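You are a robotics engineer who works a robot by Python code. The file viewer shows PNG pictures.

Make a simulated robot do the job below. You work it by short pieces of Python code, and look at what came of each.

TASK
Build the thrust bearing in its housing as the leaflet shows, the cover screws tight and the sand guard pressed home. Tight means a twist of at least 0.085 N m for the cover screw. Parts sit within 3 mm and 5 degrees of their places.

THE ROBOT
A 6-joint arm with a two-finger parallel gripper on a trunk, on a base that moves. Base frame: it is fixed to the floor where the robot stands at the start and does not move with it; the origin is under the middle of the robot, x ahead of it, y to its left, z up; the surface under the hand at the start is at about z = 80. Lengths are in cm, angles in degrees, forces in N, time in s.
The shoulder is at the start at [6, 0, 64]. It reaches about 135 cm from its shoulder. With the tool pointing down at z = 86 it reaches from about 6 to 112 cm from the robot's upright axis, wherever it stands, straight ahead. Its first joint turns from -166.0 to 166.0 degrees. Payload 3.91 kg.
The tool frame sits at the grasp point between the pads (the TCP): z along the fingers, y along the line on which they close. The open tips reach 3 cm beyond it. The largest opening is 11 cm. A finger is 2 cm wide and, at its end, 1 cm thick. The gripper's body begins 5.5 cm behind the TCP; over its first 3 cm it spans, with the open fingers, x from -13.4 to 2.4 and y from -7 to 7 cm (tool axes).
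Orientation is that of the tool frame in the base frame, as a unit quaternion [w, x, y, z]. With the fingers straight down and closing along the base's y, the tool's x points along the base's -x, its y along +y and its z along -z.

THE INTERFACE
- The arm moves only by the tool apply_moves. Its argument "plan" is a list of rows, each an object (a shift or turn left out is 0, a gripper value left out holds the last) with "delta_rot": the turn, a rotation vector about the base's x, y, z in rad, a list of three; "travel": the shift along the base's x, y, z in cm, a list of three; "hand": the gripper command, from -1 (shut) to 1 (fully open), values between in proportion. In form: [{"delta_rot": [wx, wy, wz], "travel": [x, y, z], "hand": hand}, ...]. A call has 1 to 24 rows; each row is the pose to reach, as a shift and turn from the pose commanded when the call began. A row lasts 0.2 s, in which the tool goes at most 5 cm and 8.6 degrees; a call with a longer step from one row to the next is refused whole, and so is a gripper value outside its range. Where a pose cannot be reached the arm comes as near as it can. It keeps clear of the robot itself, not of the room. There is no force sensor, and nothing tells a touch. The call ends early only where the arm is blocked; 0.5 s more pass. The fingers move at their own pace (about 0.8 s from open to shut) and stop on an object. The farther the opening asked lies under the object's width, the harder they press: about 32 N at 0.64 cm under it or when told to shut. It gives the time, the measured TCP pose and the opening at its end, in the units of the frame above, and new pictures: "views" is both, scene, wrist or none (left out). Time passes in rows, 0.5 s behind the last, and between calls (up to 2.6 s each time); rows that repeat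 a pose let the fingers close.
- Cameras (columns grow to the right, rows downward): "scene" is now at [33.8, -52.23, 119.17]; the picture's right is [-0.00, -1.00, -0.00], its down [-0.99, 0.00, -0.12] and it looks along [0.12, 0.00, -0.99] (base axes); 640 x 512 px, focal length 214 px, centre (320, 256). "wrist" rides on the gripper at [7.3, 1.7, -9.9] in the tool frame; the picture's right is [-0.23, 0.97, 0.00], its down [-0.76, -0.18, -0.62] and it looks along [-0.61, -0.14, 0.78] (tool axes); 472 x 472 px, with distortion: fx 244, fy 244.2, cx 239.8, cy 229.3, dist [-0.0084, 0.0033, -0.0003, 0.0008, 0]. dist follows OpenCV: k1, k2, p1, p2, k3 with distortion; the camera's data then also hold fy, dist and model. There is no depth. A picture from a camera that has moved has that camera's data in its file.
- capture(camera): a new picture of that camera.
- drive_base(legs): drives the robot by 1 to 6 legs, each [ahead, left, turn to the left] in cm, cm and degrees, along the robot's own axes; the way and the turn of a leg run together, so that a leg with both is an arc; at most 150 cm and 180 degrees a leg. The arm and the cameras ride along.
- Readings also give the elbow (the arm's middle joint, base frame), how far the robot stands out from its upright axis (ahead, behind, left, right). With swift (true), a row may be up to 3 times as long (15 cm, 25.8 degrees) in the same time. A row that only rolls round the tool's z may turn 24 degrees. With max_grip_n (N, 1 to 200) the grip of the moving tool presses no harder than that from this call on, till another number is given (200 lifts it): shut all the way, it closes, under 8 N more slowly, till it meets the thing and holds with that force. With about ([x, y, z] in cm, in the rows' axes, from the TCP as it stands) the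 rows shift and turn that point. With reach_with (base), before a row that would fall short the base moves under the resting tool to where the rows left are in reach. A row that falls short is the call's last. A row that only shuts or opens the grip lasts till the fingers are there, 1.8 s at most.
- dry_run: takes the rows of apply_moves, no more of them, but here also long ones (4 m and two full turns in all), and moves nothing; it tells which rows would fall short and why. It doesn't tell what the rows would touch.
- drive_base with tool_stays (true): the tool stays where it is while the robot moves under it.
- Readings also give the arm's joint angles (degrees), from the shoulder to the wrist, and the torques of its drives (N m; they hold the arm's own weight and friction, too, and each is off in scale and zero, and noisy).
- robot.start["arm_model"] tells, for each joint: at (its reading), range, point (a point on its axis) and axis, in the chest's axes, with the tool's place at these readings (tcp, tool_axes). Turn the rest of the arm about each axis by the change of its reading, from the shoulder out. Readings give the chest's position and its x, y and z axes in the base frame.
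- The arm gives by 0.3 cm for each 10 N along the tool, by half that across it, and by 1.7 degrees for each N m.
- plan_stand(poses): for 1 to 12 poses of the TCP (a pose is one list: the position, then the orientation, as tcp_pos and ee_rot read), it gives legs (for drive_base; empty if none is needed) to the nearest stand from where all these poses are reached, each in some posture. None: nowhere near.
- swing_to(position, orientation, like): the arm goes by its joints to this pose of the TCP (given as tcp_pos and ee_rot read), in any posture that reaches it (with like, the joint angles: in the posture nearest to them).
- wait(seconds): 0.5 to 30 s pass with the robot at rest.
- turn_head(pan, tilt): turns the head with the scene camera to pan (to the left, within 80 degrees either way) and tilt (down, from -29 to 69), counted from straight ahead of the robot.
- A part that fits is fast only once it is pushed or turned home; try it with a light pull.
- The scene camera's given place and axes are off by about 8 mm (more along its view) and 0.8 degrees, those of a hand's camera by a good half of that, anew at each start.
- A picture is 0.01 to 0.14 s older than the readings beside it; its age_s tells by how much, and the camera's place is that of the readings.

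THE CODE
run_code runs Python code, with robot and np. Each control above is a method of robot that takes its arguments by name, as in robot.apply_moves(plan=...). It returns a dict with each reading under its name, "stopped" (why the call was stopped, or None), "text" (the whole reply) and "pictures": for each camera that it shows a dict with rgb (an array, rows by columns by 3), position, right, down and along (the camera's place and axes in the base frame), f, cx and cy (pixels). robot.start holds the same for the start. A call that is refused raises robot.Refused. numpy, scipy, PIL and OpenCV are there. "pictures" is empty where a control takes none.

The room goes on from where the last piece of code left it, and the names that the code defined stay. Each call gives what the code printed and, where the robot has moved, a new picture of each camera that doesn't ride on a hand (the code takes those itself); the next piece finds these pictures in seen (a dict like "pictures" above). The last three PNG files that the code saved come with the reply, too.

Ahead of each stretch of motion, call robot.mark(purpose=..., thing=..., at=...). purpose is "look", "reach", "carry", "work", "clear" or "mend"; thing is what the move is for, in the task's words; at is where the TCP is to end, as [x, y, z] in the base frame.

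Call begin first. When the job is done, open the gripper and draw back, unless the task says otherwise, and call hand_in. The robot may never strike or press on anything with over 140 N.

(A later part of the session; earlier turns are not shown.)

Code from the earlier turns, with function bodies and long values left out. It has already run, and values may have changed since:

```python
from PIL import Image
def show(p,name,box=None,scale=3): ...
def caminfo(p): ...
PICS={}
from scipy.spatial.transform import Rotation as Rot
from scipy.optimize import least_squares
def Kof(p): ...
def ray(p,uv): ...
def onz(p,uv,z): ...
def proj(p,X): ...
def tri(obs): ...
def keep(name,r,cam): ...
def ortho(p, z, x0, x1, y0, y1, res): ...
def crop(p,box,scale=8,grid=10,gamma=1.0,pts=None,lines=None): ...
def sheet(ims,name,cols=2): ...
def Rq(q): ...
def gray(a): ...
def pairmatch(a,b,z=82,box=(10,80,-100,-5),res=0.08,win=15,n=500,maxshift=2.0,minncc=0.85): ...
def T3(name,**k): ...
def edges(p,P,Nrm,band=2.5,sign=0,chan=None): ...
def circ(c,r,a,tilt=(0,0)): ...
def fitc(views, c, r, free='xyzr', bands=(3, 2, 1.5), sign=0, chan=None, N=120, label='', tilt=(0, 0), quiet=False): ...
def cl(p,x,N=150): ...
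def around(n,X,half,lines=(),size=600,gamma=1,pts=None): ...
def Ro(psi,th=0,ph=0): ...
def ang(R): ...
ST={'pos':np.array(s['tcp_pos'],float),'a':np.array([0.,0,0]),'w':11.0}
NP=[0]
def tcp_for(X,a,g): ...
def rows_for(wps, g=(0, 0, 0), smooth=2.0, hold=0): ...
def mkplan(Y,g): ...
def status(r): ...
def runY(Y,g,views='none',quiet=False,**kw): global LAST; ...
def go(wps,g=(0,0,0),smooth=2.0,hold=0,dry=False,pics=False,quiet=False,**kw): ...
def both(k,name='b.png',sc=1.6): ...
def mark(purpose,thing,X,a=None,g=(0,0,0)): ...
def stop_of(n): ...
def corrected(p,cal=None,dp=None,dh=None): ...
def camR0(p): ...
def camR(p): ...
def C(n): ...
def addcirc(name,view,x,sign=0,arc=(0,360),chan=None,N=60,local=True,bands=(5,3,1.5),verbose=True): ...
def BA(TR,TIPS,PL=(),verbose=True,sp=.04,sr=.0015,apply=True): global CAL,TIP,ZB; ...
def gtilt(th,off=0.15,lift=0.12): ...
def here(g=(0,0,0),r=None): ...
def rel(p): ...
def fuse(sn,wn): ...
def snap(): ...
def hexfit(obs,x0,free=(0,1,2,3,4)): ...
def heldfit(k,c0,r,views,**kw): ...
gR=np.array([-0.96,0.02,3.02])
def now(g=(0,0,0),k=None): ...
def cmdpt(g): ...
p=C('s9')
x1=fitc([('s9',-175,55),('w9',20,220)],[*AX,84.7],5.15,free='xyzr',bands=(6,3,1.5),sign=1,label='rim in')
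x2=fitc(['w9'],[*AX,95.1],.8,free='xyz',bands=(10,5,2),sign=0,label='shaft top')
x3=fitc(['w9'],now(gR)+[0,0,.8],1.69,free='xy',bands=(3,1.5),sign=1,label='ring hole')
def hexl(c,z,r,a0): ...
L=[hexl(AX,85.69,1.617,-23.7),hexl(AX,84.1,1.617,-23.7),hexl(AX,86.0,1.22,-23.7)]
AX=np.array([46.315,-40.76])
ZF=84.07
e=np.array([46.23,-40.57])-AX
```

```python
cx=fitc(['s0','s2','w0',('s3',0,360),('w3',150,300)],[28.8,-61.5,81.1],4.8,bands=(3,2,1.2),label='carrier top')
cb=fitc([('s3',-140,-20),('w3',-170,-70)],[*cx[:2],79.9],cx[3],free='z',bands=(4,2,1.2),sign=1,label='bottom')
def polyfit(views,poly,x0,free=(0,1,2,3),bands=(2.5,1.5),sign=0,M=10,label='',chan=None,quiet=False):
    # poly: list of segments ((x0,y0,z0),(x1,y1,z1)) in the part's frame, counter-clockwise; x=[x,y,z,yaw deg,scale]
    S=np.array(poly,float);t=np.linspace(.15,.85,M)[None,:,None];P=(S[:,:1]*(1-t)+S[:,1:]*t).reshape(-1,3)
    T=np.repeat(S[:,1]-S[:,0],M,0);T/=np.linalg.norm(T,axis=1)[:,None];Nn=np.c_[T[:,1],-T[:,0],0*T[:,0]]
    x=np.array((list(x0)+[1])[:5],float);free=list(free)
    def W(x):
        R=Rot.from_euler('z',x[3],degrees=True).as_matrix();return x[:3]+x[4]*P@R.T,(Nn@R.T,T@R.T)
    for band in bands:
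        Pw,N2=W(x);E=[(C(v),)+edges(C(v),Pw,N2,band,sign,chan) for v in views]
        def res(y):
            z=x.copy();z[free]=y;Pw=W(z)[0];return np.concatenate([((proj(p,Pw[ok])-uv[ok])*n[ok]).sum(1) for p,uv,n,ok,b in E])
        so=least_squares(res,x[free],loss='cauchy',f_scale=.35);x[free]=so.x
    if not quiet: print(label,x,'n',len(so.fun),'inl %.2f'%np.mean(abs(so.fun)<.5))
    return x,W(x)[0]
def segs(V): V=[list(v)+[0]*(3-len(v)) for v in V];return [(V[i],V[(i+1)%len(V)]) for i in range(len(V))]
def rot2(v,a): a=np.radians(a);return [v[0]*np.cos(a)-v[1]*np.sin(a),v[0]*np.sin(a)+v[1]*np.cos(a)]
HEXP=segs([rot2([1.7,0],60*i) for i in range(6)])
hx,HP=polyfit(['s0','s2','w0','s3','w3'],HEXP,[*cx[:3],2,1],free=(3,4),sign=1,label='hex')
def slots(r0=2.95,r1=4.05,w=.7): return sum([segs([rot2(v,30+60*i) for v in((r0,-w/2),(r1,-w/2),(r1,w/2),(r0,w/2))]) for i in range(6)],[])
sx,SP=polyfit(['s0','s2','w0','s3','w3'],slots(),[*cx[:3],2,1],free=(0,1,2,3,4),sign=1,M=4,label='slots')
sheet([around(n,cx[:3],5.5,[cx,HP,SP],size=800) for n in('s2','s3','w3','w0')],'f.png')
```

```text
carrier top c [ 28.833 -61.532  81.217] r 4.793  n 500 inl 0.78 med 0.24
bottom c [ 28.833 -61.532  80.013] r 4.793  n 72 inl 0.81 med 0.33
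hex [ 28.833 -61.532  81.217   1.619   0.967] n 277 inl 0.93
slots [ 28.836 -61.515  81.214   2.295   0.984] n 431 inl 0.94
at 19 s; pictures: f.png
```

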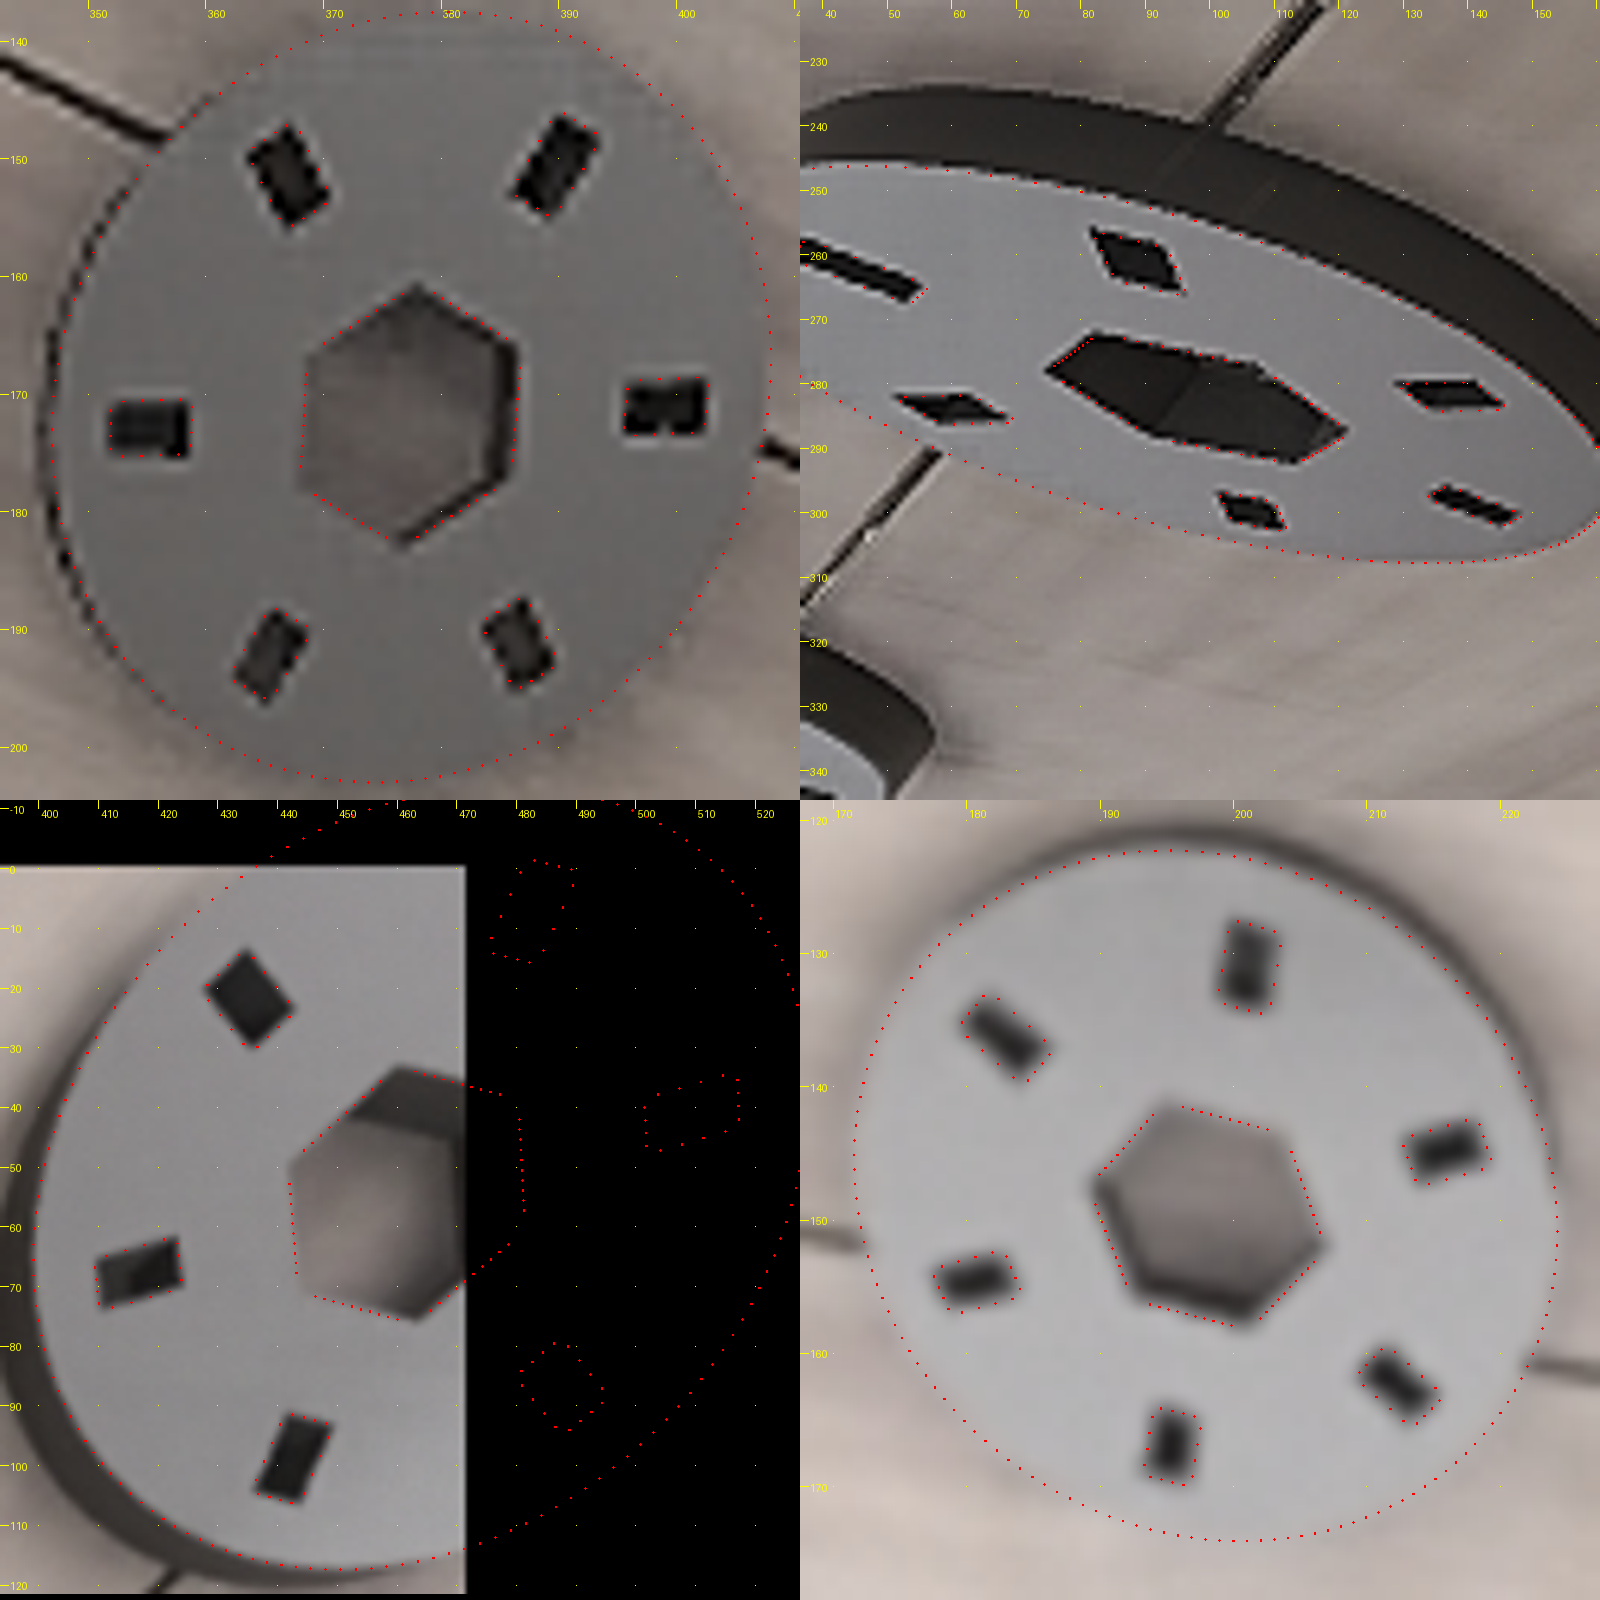

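```python
def u2(a): a=np.radians(a);return np.array([np.cos(a),np.sin(a),0])
CAR=np.array([28.83,-61.52,80.0]);gC=gtilt(28,off=.15,lift=.35)
mark('clear','steel ring',[*(AX+3.5*u2(-60)[:2]),89],None,gR)
P0=cmdpt(gR)
Y1,_=rows_for([dict(w=6.8,n=2),dict(n=1),dict(d=[0,0,2.2],v=2),dict(p=P0+4*u2(-60)+[0,0,5],v=3,w=8.5),dict(p=CAR+[0,0,8],a=(-94,28),w=11,v=3.5),dict(p=CAR+[0,0,5.5],v=2)],gR,smooth=1.5)
print(len(Y1),robot.dry_run(plan=mkplan(Y1,gR))['text'])
def runsplit(Y,g,k,m):
    r=runY(Y[:k],g,quiet=True)
    if r['stopped']: return r
    mark(*m);return runY(Y[k:],g)
robot.mark(purpose='reach',thing='pad carrier',at=tcp_for(CAR,(-94,28,0),gC).round(2).tolist()) if False else None
runsplit(Y1,gR,8,('reach','pad carrier',CAR,(-94,28),gC))
k=snap();both(k)
x=fitc(['s%d'%k,'w%d'%k],CAR+[0,0,1.2],4.8,free='xyz',bands=(6,3,1.5),label='carrier')
sx,SP=polyfit(['s%d'%k,'w%d'%k],slots(2.9,4.0,.69),[*x[:3],2.3,1],free=(0,1,2,3),sign=1,M=4,bands=(4,2,1.5),label='slots')
print(now(gC),cmdpt(gC))
```

```text
16 every row is in reach
t 23.9 tcp [28.78, -61.78, 88.77] ang [-94.12  27.93  -0.11] w 10.95 | err [0.01 0.31 0.15] [-0.06  0.1  -0.07] stop None
   j [72.8, 16.3, 0.0, 92.1, 9.8, 97.6, 20.3] tq [2.03, -49.39, 0.13, -15.69, 0.23, 0.61, -0.3]
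pics 11
carrier c [ 28.797 -61.515  81.28 ] r 4.800  n 207 inl 0.67 med 0.27
slots [ 28.805 -61.526  81.269   2.355   1.   ] n 192 inl 0.70
[ 28.833 -61.152  85.287] [ 28.819 -61.39   85.167]
at 24 s; pictures: scene, b.png
```

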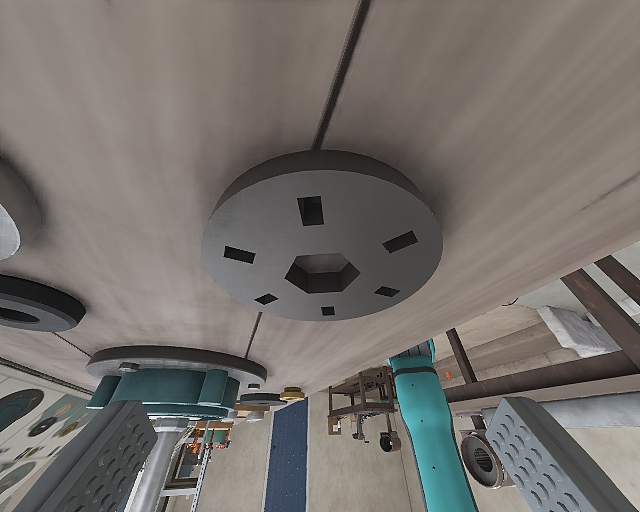

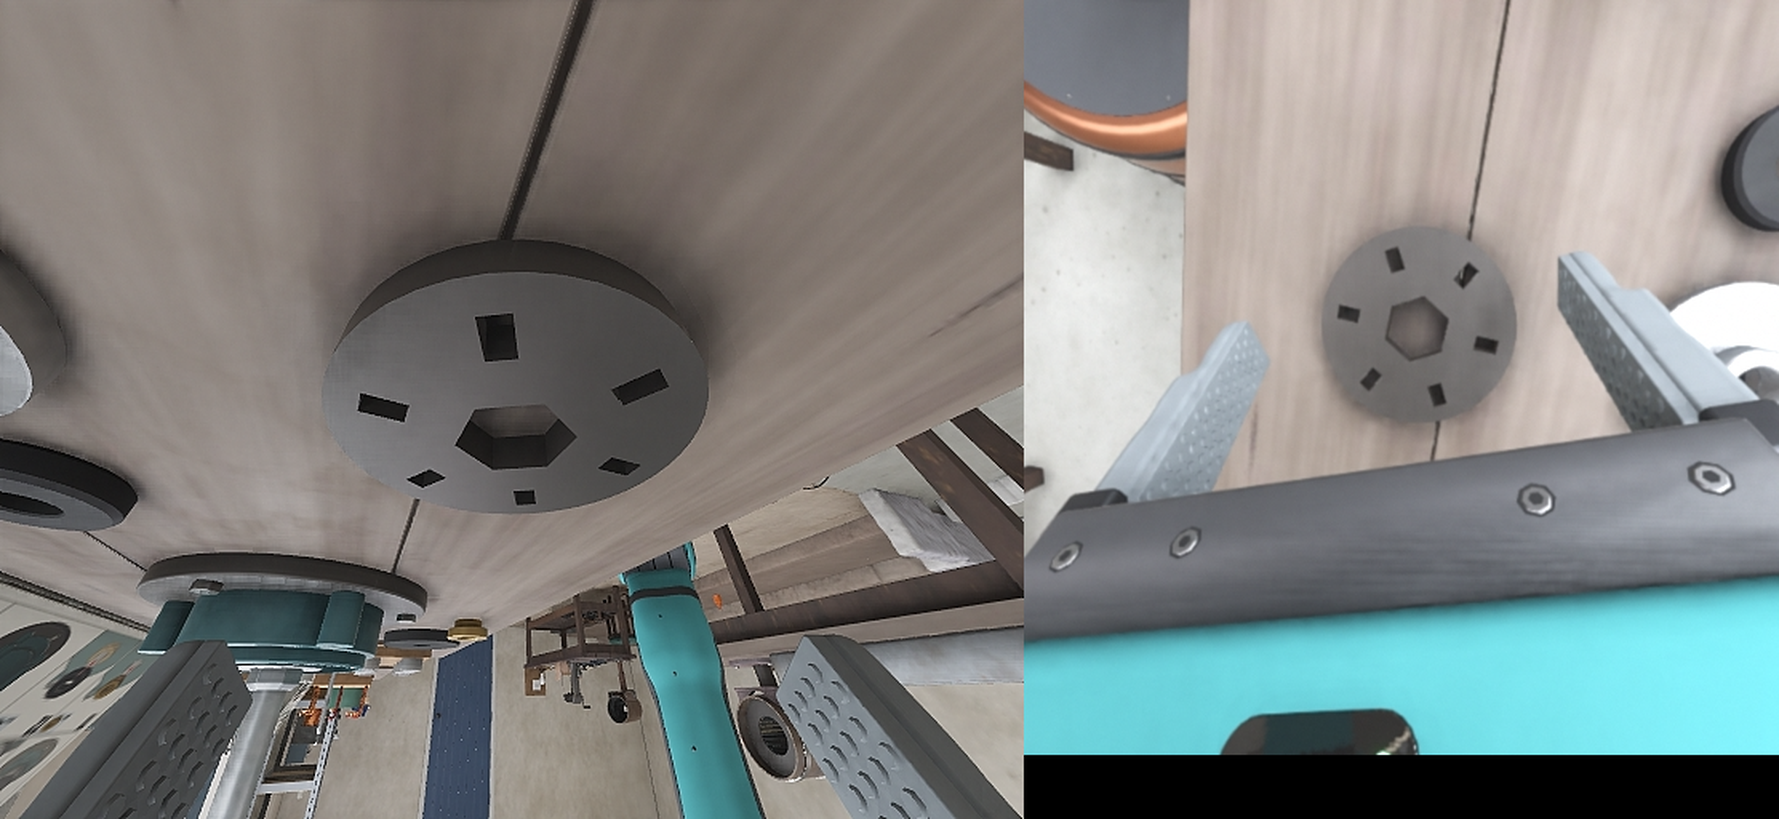

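```python
CAR=np.array([28.81,-61.52,80.03])
def err(): return now()-ST['pos']
go([dict(p=CAR-err(),v=1.8)],gC,smooth=1.5);k=snap()
x=fitc(['w%d'%k],CAR+[0,0,1.2],4.8,free='xy',bands=(6,3,1.5),label='carrier')
d=x[:3]-[0,0,1.2]-now(gC);print('off',d)
if np.linalg.norm(d[:2])<.25:
    go([dict(w=8.7,n=3)],gC,smooth=.01,hold=1);k=snap()
both(k)
```

```text
t 25.3 tcp [28.79, -62.23, 83.46] ang [-94.12  27.93  -0.11] w 10.95 | err [0.05 0.23 0.1 ] [-0.06  0.1  -0.07] stop None
   j [73.0, 18.1, 0.0, 95.2, 9.6, 92.9, 19.3] tq [2.65, -50.45, -0.36, -15.79, 0.27, 0.68, -0.26]
pics 12
carrier c [ 28.813 -61.452  81.23 ] r 4.800  n 85 inl 0.88 med 0.14
off [0.016 0.136 0.02 ]
t 26.6 tcp [28.76, -62.2, 83.47] ang [-94.17  28.08  -0.29] w 9.52 | err [0.02 0.26 0.11] [ 0.1   0.25 -0.03] stop None
   j [73.0, 18.1, 0.0, 95.2, 9.5, 93.0, 19.3] tq [1.29, -50.81, -0.86, -15.94, 0.17, 1.07, -0.29]
pics 13
at 27 s; pictures: scene, b.png
```

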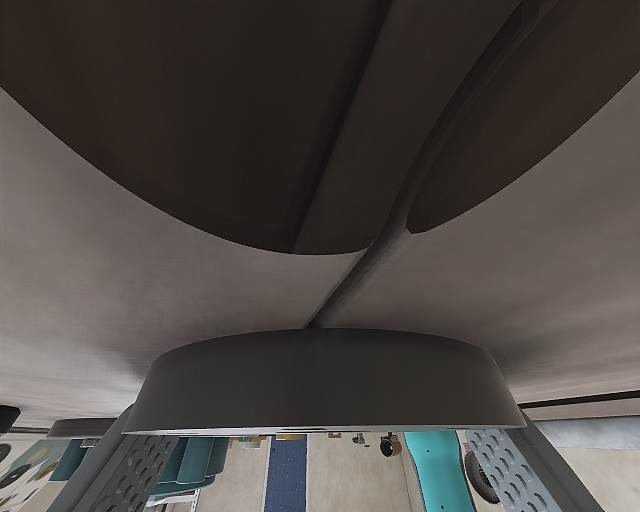

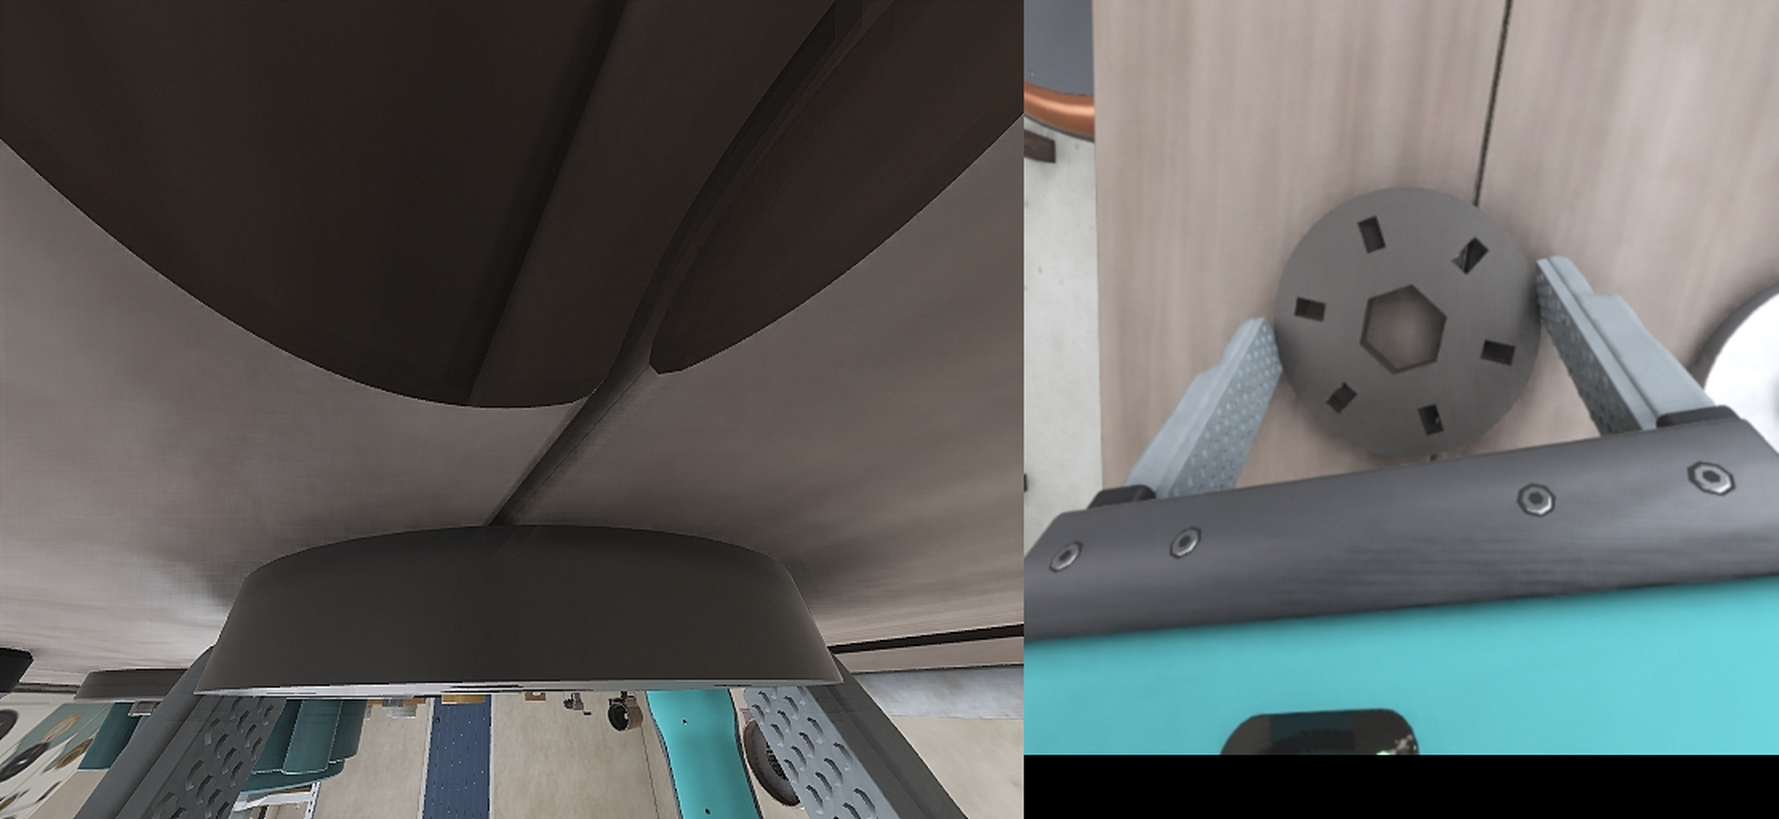

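```python
def totool(X,k=None):
    c=C('w%d'%(k or NP[0]+2));return (np.array(X)-c['T'])@c['Rt']
def yaw_now(k=None): return ang(C('w%d'%(k or NP[0]+2))['Rt'])
sx,SP=polyfit(['w13'],slots(2.9,4.0,.69),[28.8,-61.5,81.22,2.3,1],free=(0,1,3),sign=1,M=4,bands=(3,2,1.5),label='slots')
gC=totool(sx[:3]-[0,0,1.2]);print(gC,yaw_now())
psi=-94+(36.3-sx[3]);print(psi)
mark('carry','pad carrier',[*AX,84.87],(psi,28),gC)
go([dict(d=[0,0,3],v=2),dict(p=[34,-55,95],a=(-80,28)),dict(p=[43,-44.5,97],a=(psi,28)),dict(p=[*AX,96.6],v=2.5)],gC,smooth=2.5);k=snap()
print(now(gC),yaw_now())
sx,SP=polyfit(['w%d'%k],slots(2.9,4.0,.69),[*(now(gC)+[0,0,1.2]),36.3,1],free=(0,1,3),sign=1,M=4,bands=(3,2,1.5),label='slots')
both(k)
```

```text
slots [ 28.795 -61.45   81.22    2.391   1.   ] n 96 inl 0.97
[-0.915  0.012  3.427] [-94.151  28.089  -0.291]
-60.090754099187194
t 30.1 tcp [46.52, -41.23, 100.06] ang [-60.3   28.3   -0.12] w 9.52 | err [-0.18  0.23  0.  ] [ 0.21  0.24 -0.15] stop None
   j [47.6, 7.3, 0.0, 91.8, 6.1, 108.3, 13.1] tq [2.35, -42.47, -0.04, -18.34, 0.2, 1.55, -0.37]
pics 14
[ 46.127 -40.521  96.661] [-60.379  28.28   -0.186]
slots [ 46.124 -40.522  97.861  36.163   1.   ] n 59 inl 0.90
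at 30 s; pictures: scene, b.png
```

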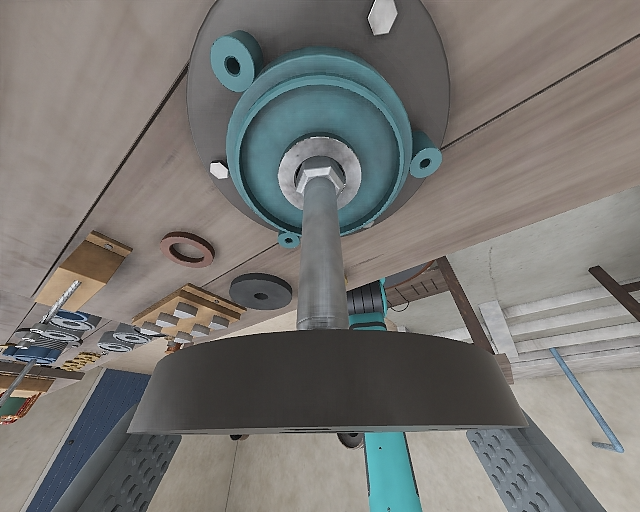

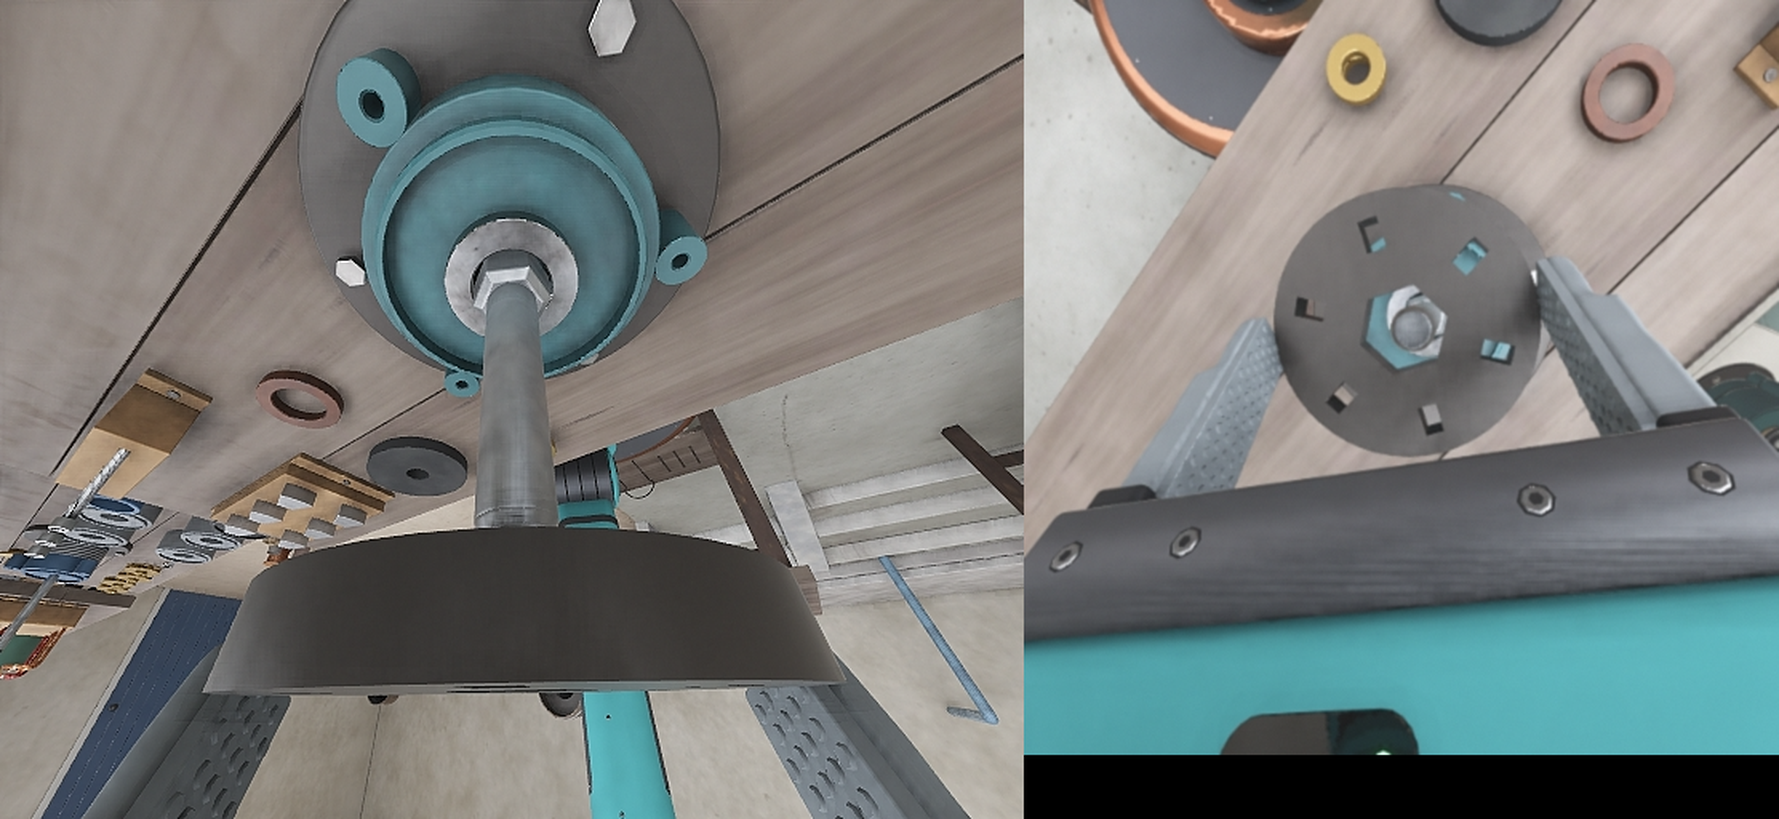

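```python
e=err();print(e)
go([dict(p=[AX[0]-e[0]*.8,AX[1]-e[1],95.8],n=1.5),dict(p=[AX[0]-e[0]*.8,AX[1]-e[1],86.25],v=2.2)],gC);k=snap()
print(now(gC),yaw_now())
def axisfix(k,arcs=(-175,55)):
    x=fitc([('s%d'%k,)+arcs],[*AX,84.83],5.24,free='xy',bands=(6,3,1.5),sign=1,label='rim')
    return x
axisfix(k)
sx,SP=polyfit(['w%d'%k],slots(2.9,4.0,.69),[*(now(gC)+[0,0,1.2]),36.3,1],free=(0,1,3),sign=0,M=4,bands=(3,2,1.5),label='slots')
x2=fitc(['w%d'%k],[*AX,95.2],.8,free='xy',bands=(10,5,2),sign=0,label='shaft top')
both(k)
```

```text
[-0.173  0.228  0.058]
t 32.2 tcp [46.76, -41.58, 89.67] ang [-60.21  28.26  -0.2 ] w 9.52 | err [-0.08  0.11 -0.04] [ 0.14  0.28 -0.03] stop None
   j [47.7, 9.4, 0.0, 100.3, 5.8, 97.8, 11.9] tq [1.77, -43.41, -0.52, -17.1, 0.23, 1.34, -0.35]
pics 15
[ 46.295 -40.883  86.23 ] [-60.322  28.298  -0.27 ]
rim c [ 46.309 -40.756  84.83 ] r 5.240  n 61 inl 0.82 med 0.24
slots [ 46.296 -40.882  87.43   36.278   1.   ] n 83 inl 0.89
shaft top c [ 46.322 -40.688  95.2  ] r 0.800  n 117 inl 0.74 med 0.29
at 32 s; pictures: scene, b.png
```

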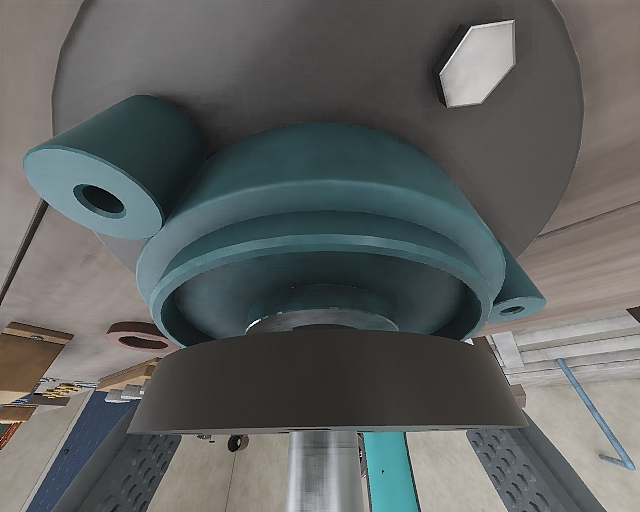

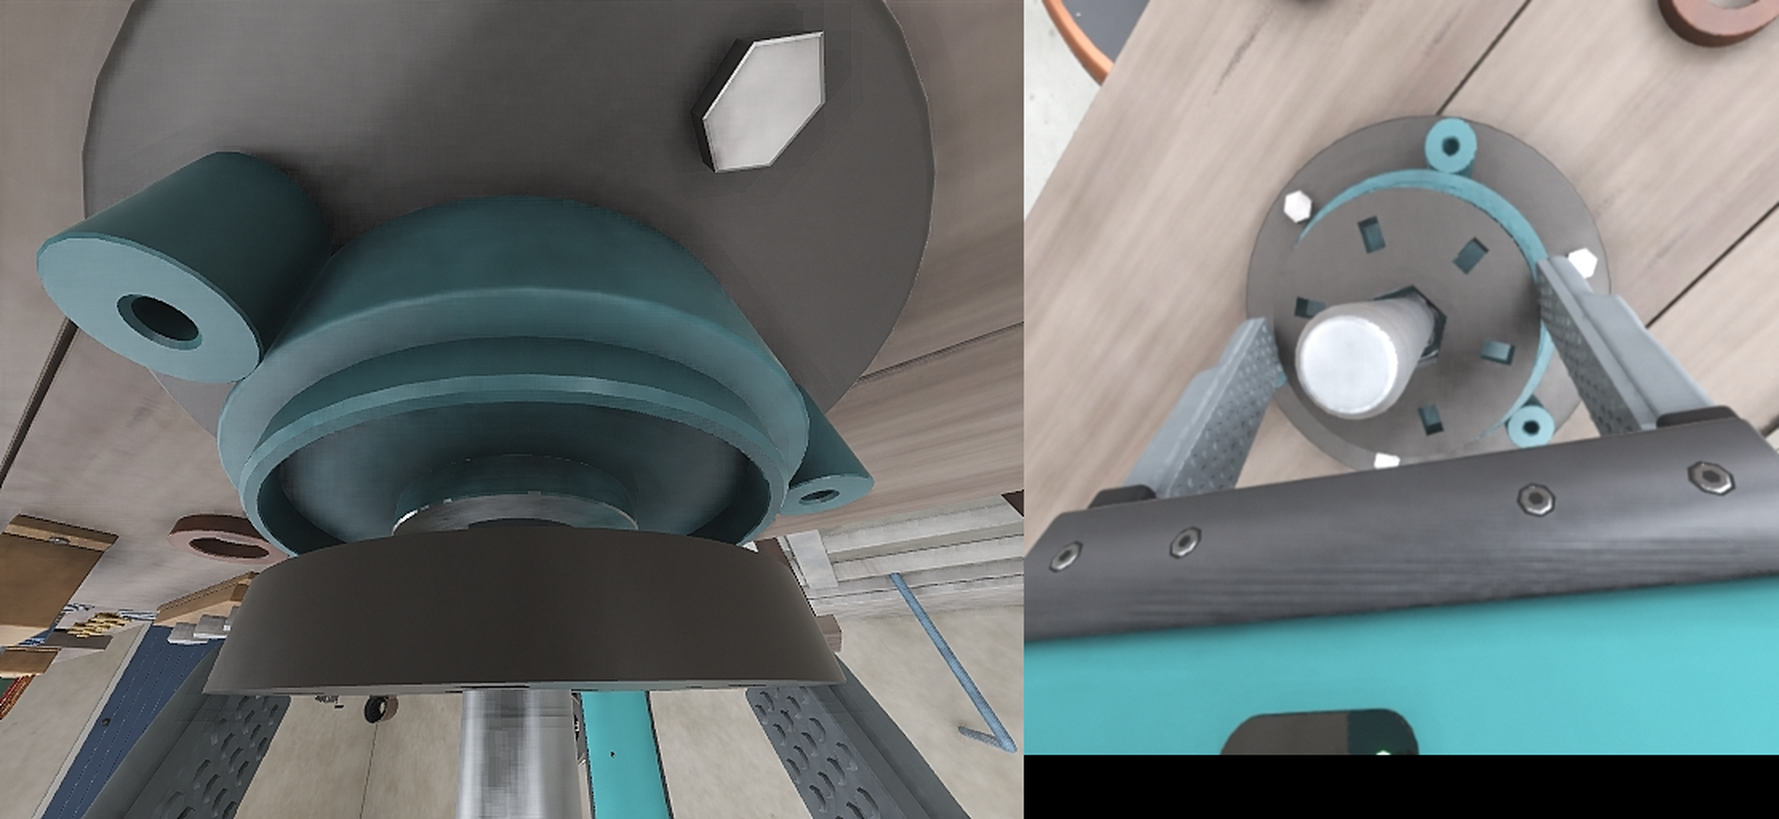

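```python
go([dict(d=[.01,.08,-.15],n=1.2),dict(d=[0,0,84.82-86.23+.15],v=.55)],gC,smooth=1);k=snap()
print(now(gC),yaw_now())
sx,SP=polyfit(['w%d'%k],slots(2.9,4.0,.69),[*(now(gC)+[0,0,1.2]),36.3,1],free=(0,1,3),sign=0,M=4,bands=(3,2,1.5),label='slots')
both(k)
```

```text
t 33.5 tcp [46.75, -41.42, 88.36] ang [-60.23  28.36  -0.26] w 9.52 | err [-0.1   0.19  0.06] [ 0.2   0.38 -0.02] stop None
   j [47.7, 9.6, 0.0, 101.3, 5.9, 96.5, 11.8] tq [2.11, -42.55, -0.3, -16.44, 0.17, 1.17, -0.2]
pics 16
[ 46.288 -40.748  84.911] [-60.351  28.326  -0.204]
slots [ 46.286 -40.756  86.111  36.472   1.   ] n 77 inl 0.75
at 34 s; pictures: scene, b.png
```

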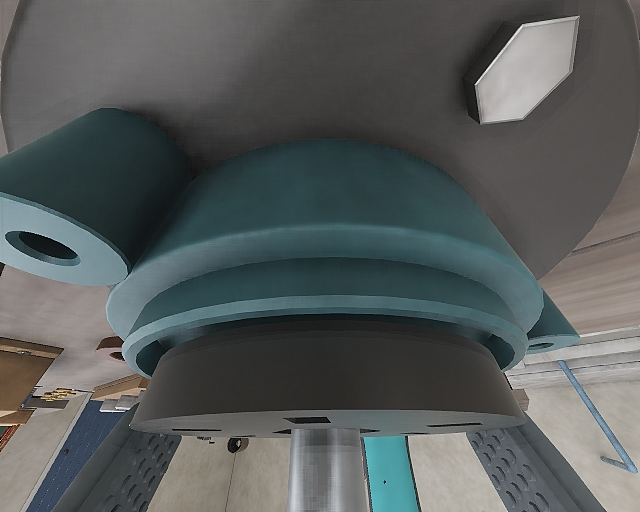

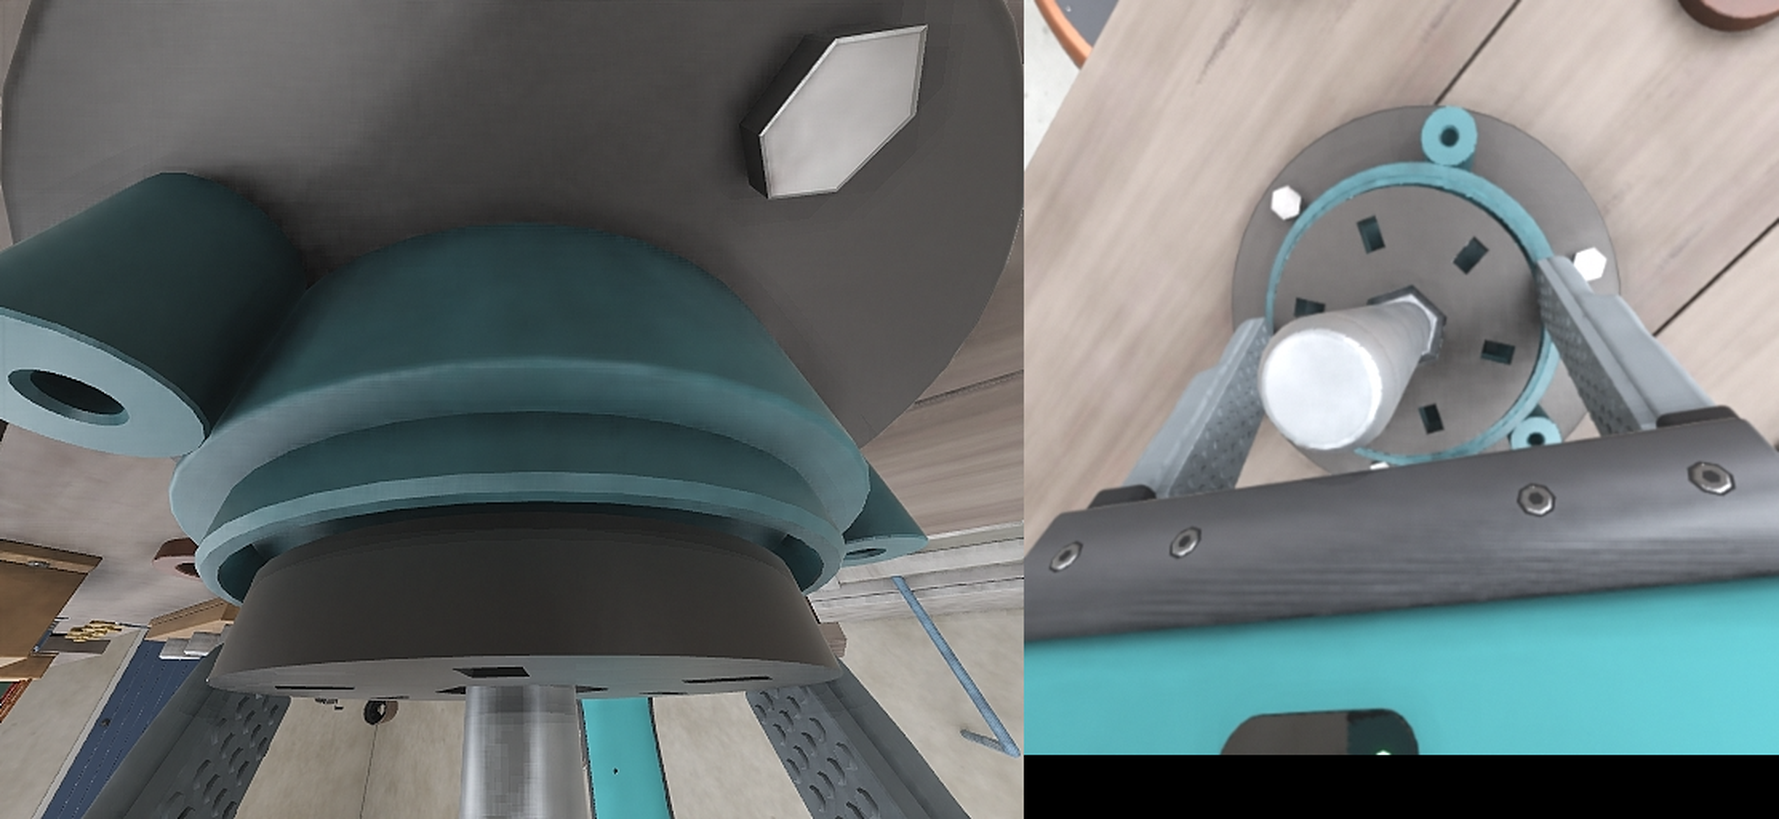

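```python
x=fitc([('s16',-150,30),('w16',40,200)],[*AX,86.1],4.8,free='xyzab',bands=(12,8,4,2),sign=0,label='carrier top',tilt=tuple(0.03*np.array([np.sin(np.radians(60)),np.cos(np.radians(60))])))
print(np.degrees(x[4:]))
sheet([crop(PICS['s16'],(110,290,550,460),4,grid=20,lines=[cl(C('s16'),x,300)]),crop(PICS['w16'],(190,160,290,260),7)],'f.png',1)
```

```text
carrier top c [ 46.344 -40.643  86.12 ] r 4.800 ('tilt', array([2.064, 1.229])) n 105 inl 0.61 med 0.32
[2.064 1.229]
at 34 s; pictures: f.png
```

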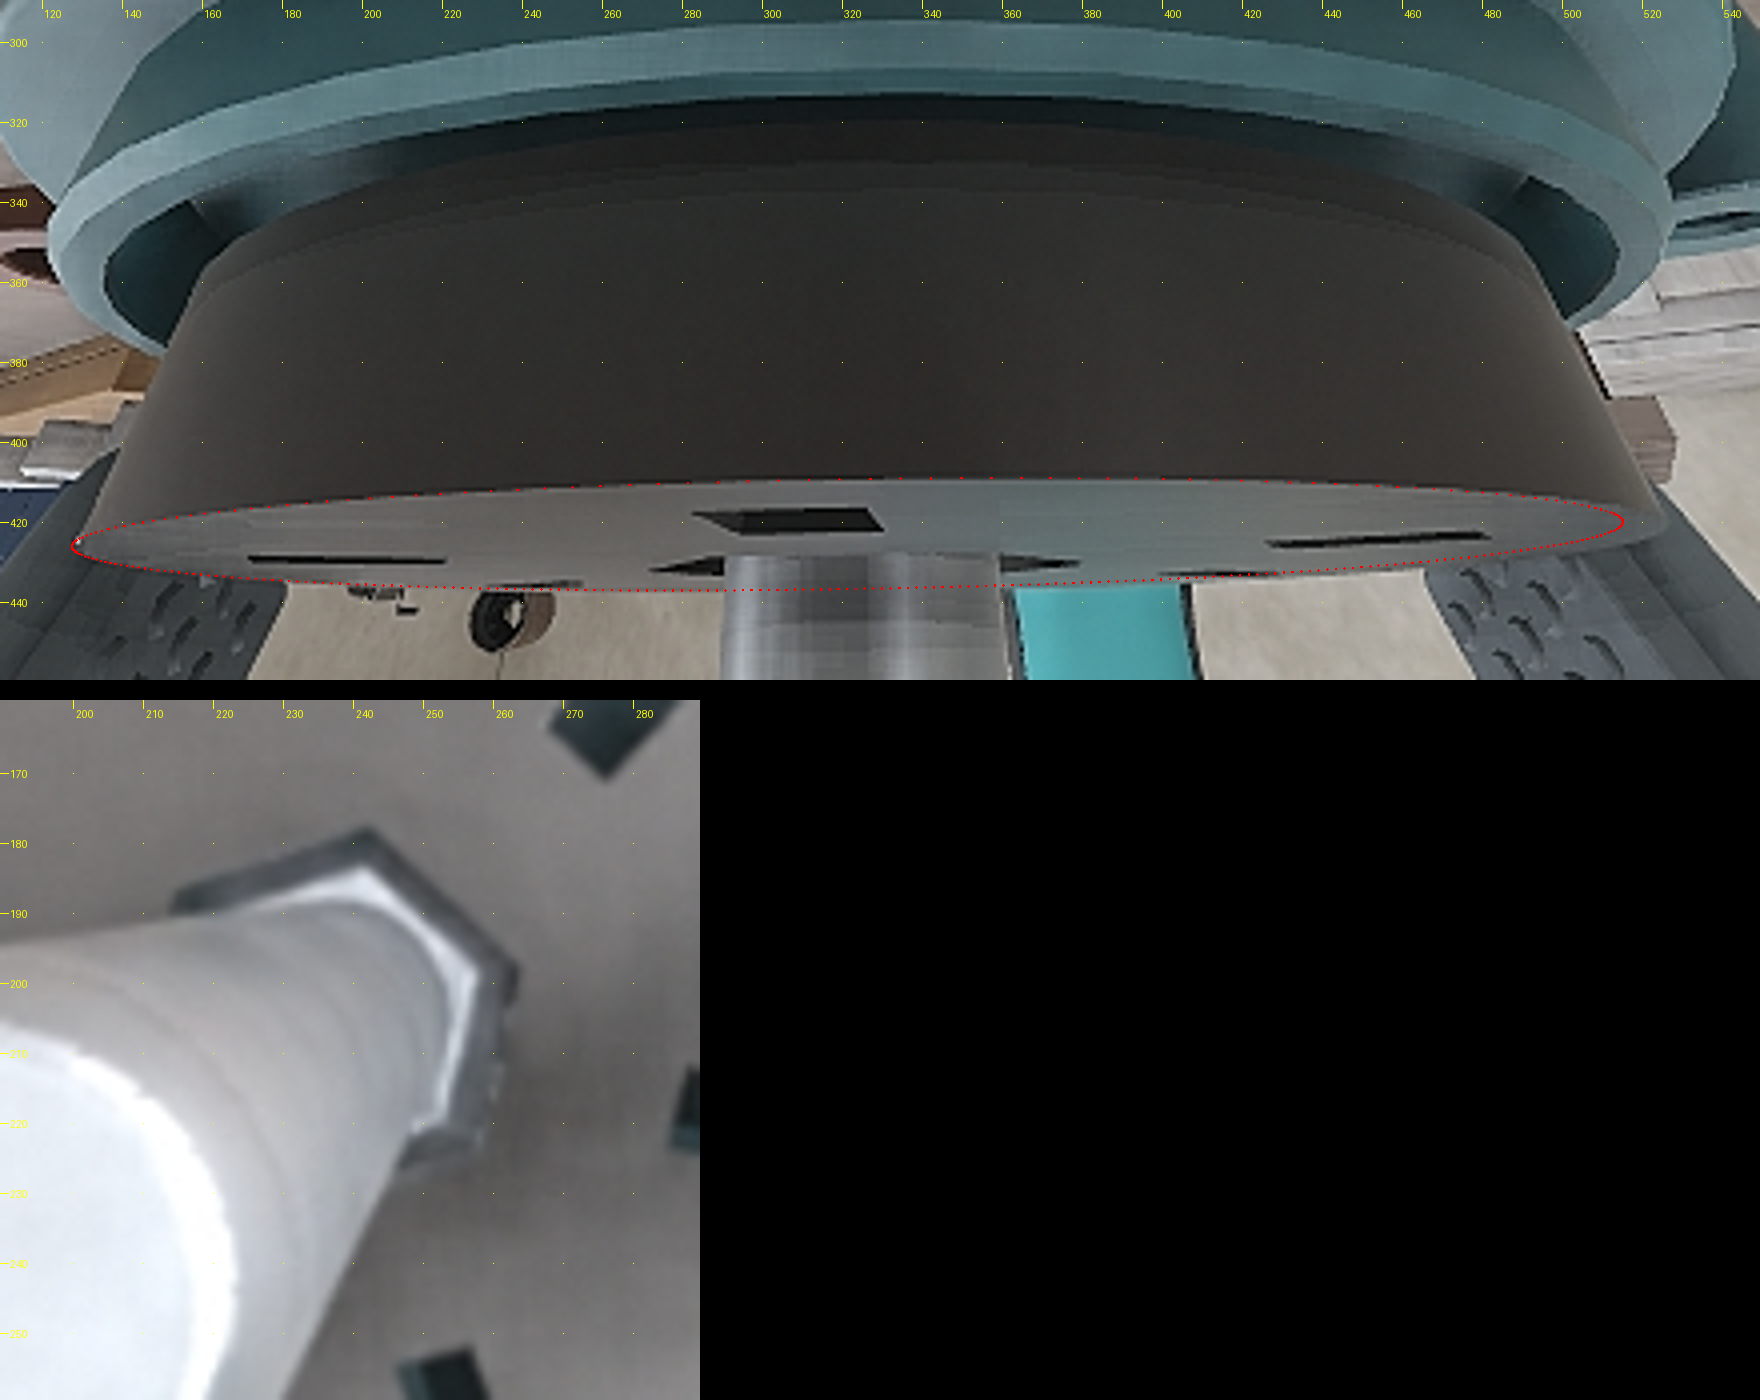

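```python
mark('clear','pad carrier',[*AX,84.87],None,gC)
go([dict(w=11,n=2)],gC,smooth=.01,hold=1);k=snap()
x=fitc([('s%d'%k,-150,30),('w%d'%k,40,200)],[*AX,86.07],4.8,free='zab',bands=(12,8,4,2),sign=0,label='carrier top')
sheet([crop(PICS['s%d'%k],(110,290,550,460),4,grid=20,lines=[cl(C('s%d'%k),x,300)])]+[Image.fromarray(np.hstack([np.asarray(around(n,[50,-5,83],9,size=586)) for n in('s0','s1','s14')]))],'f.png',1)
```

```text
t 34.9 tcp [46.71, -41.58, 88.27] ang [-60.32  28.    -0.21] w 11.0 | err [-0.14  0.03 -0.03] [-0.09  0.16 -0.13] stop None
   j [47.7, 9.6, 0.0, 101.5, 5.7, 96.2, 11.9] tq [2.05, -41.12, 0.6, -16.61, 0.23, 0.78, -0.39]
pics 17
carrier top c [ 46.315 -40.76   86.105] r 4.800 ('tilt', array([0.254, 0.155])) n 113 inl 0.60 med 0.41
at 35 s; pictures: scene, f.png
```

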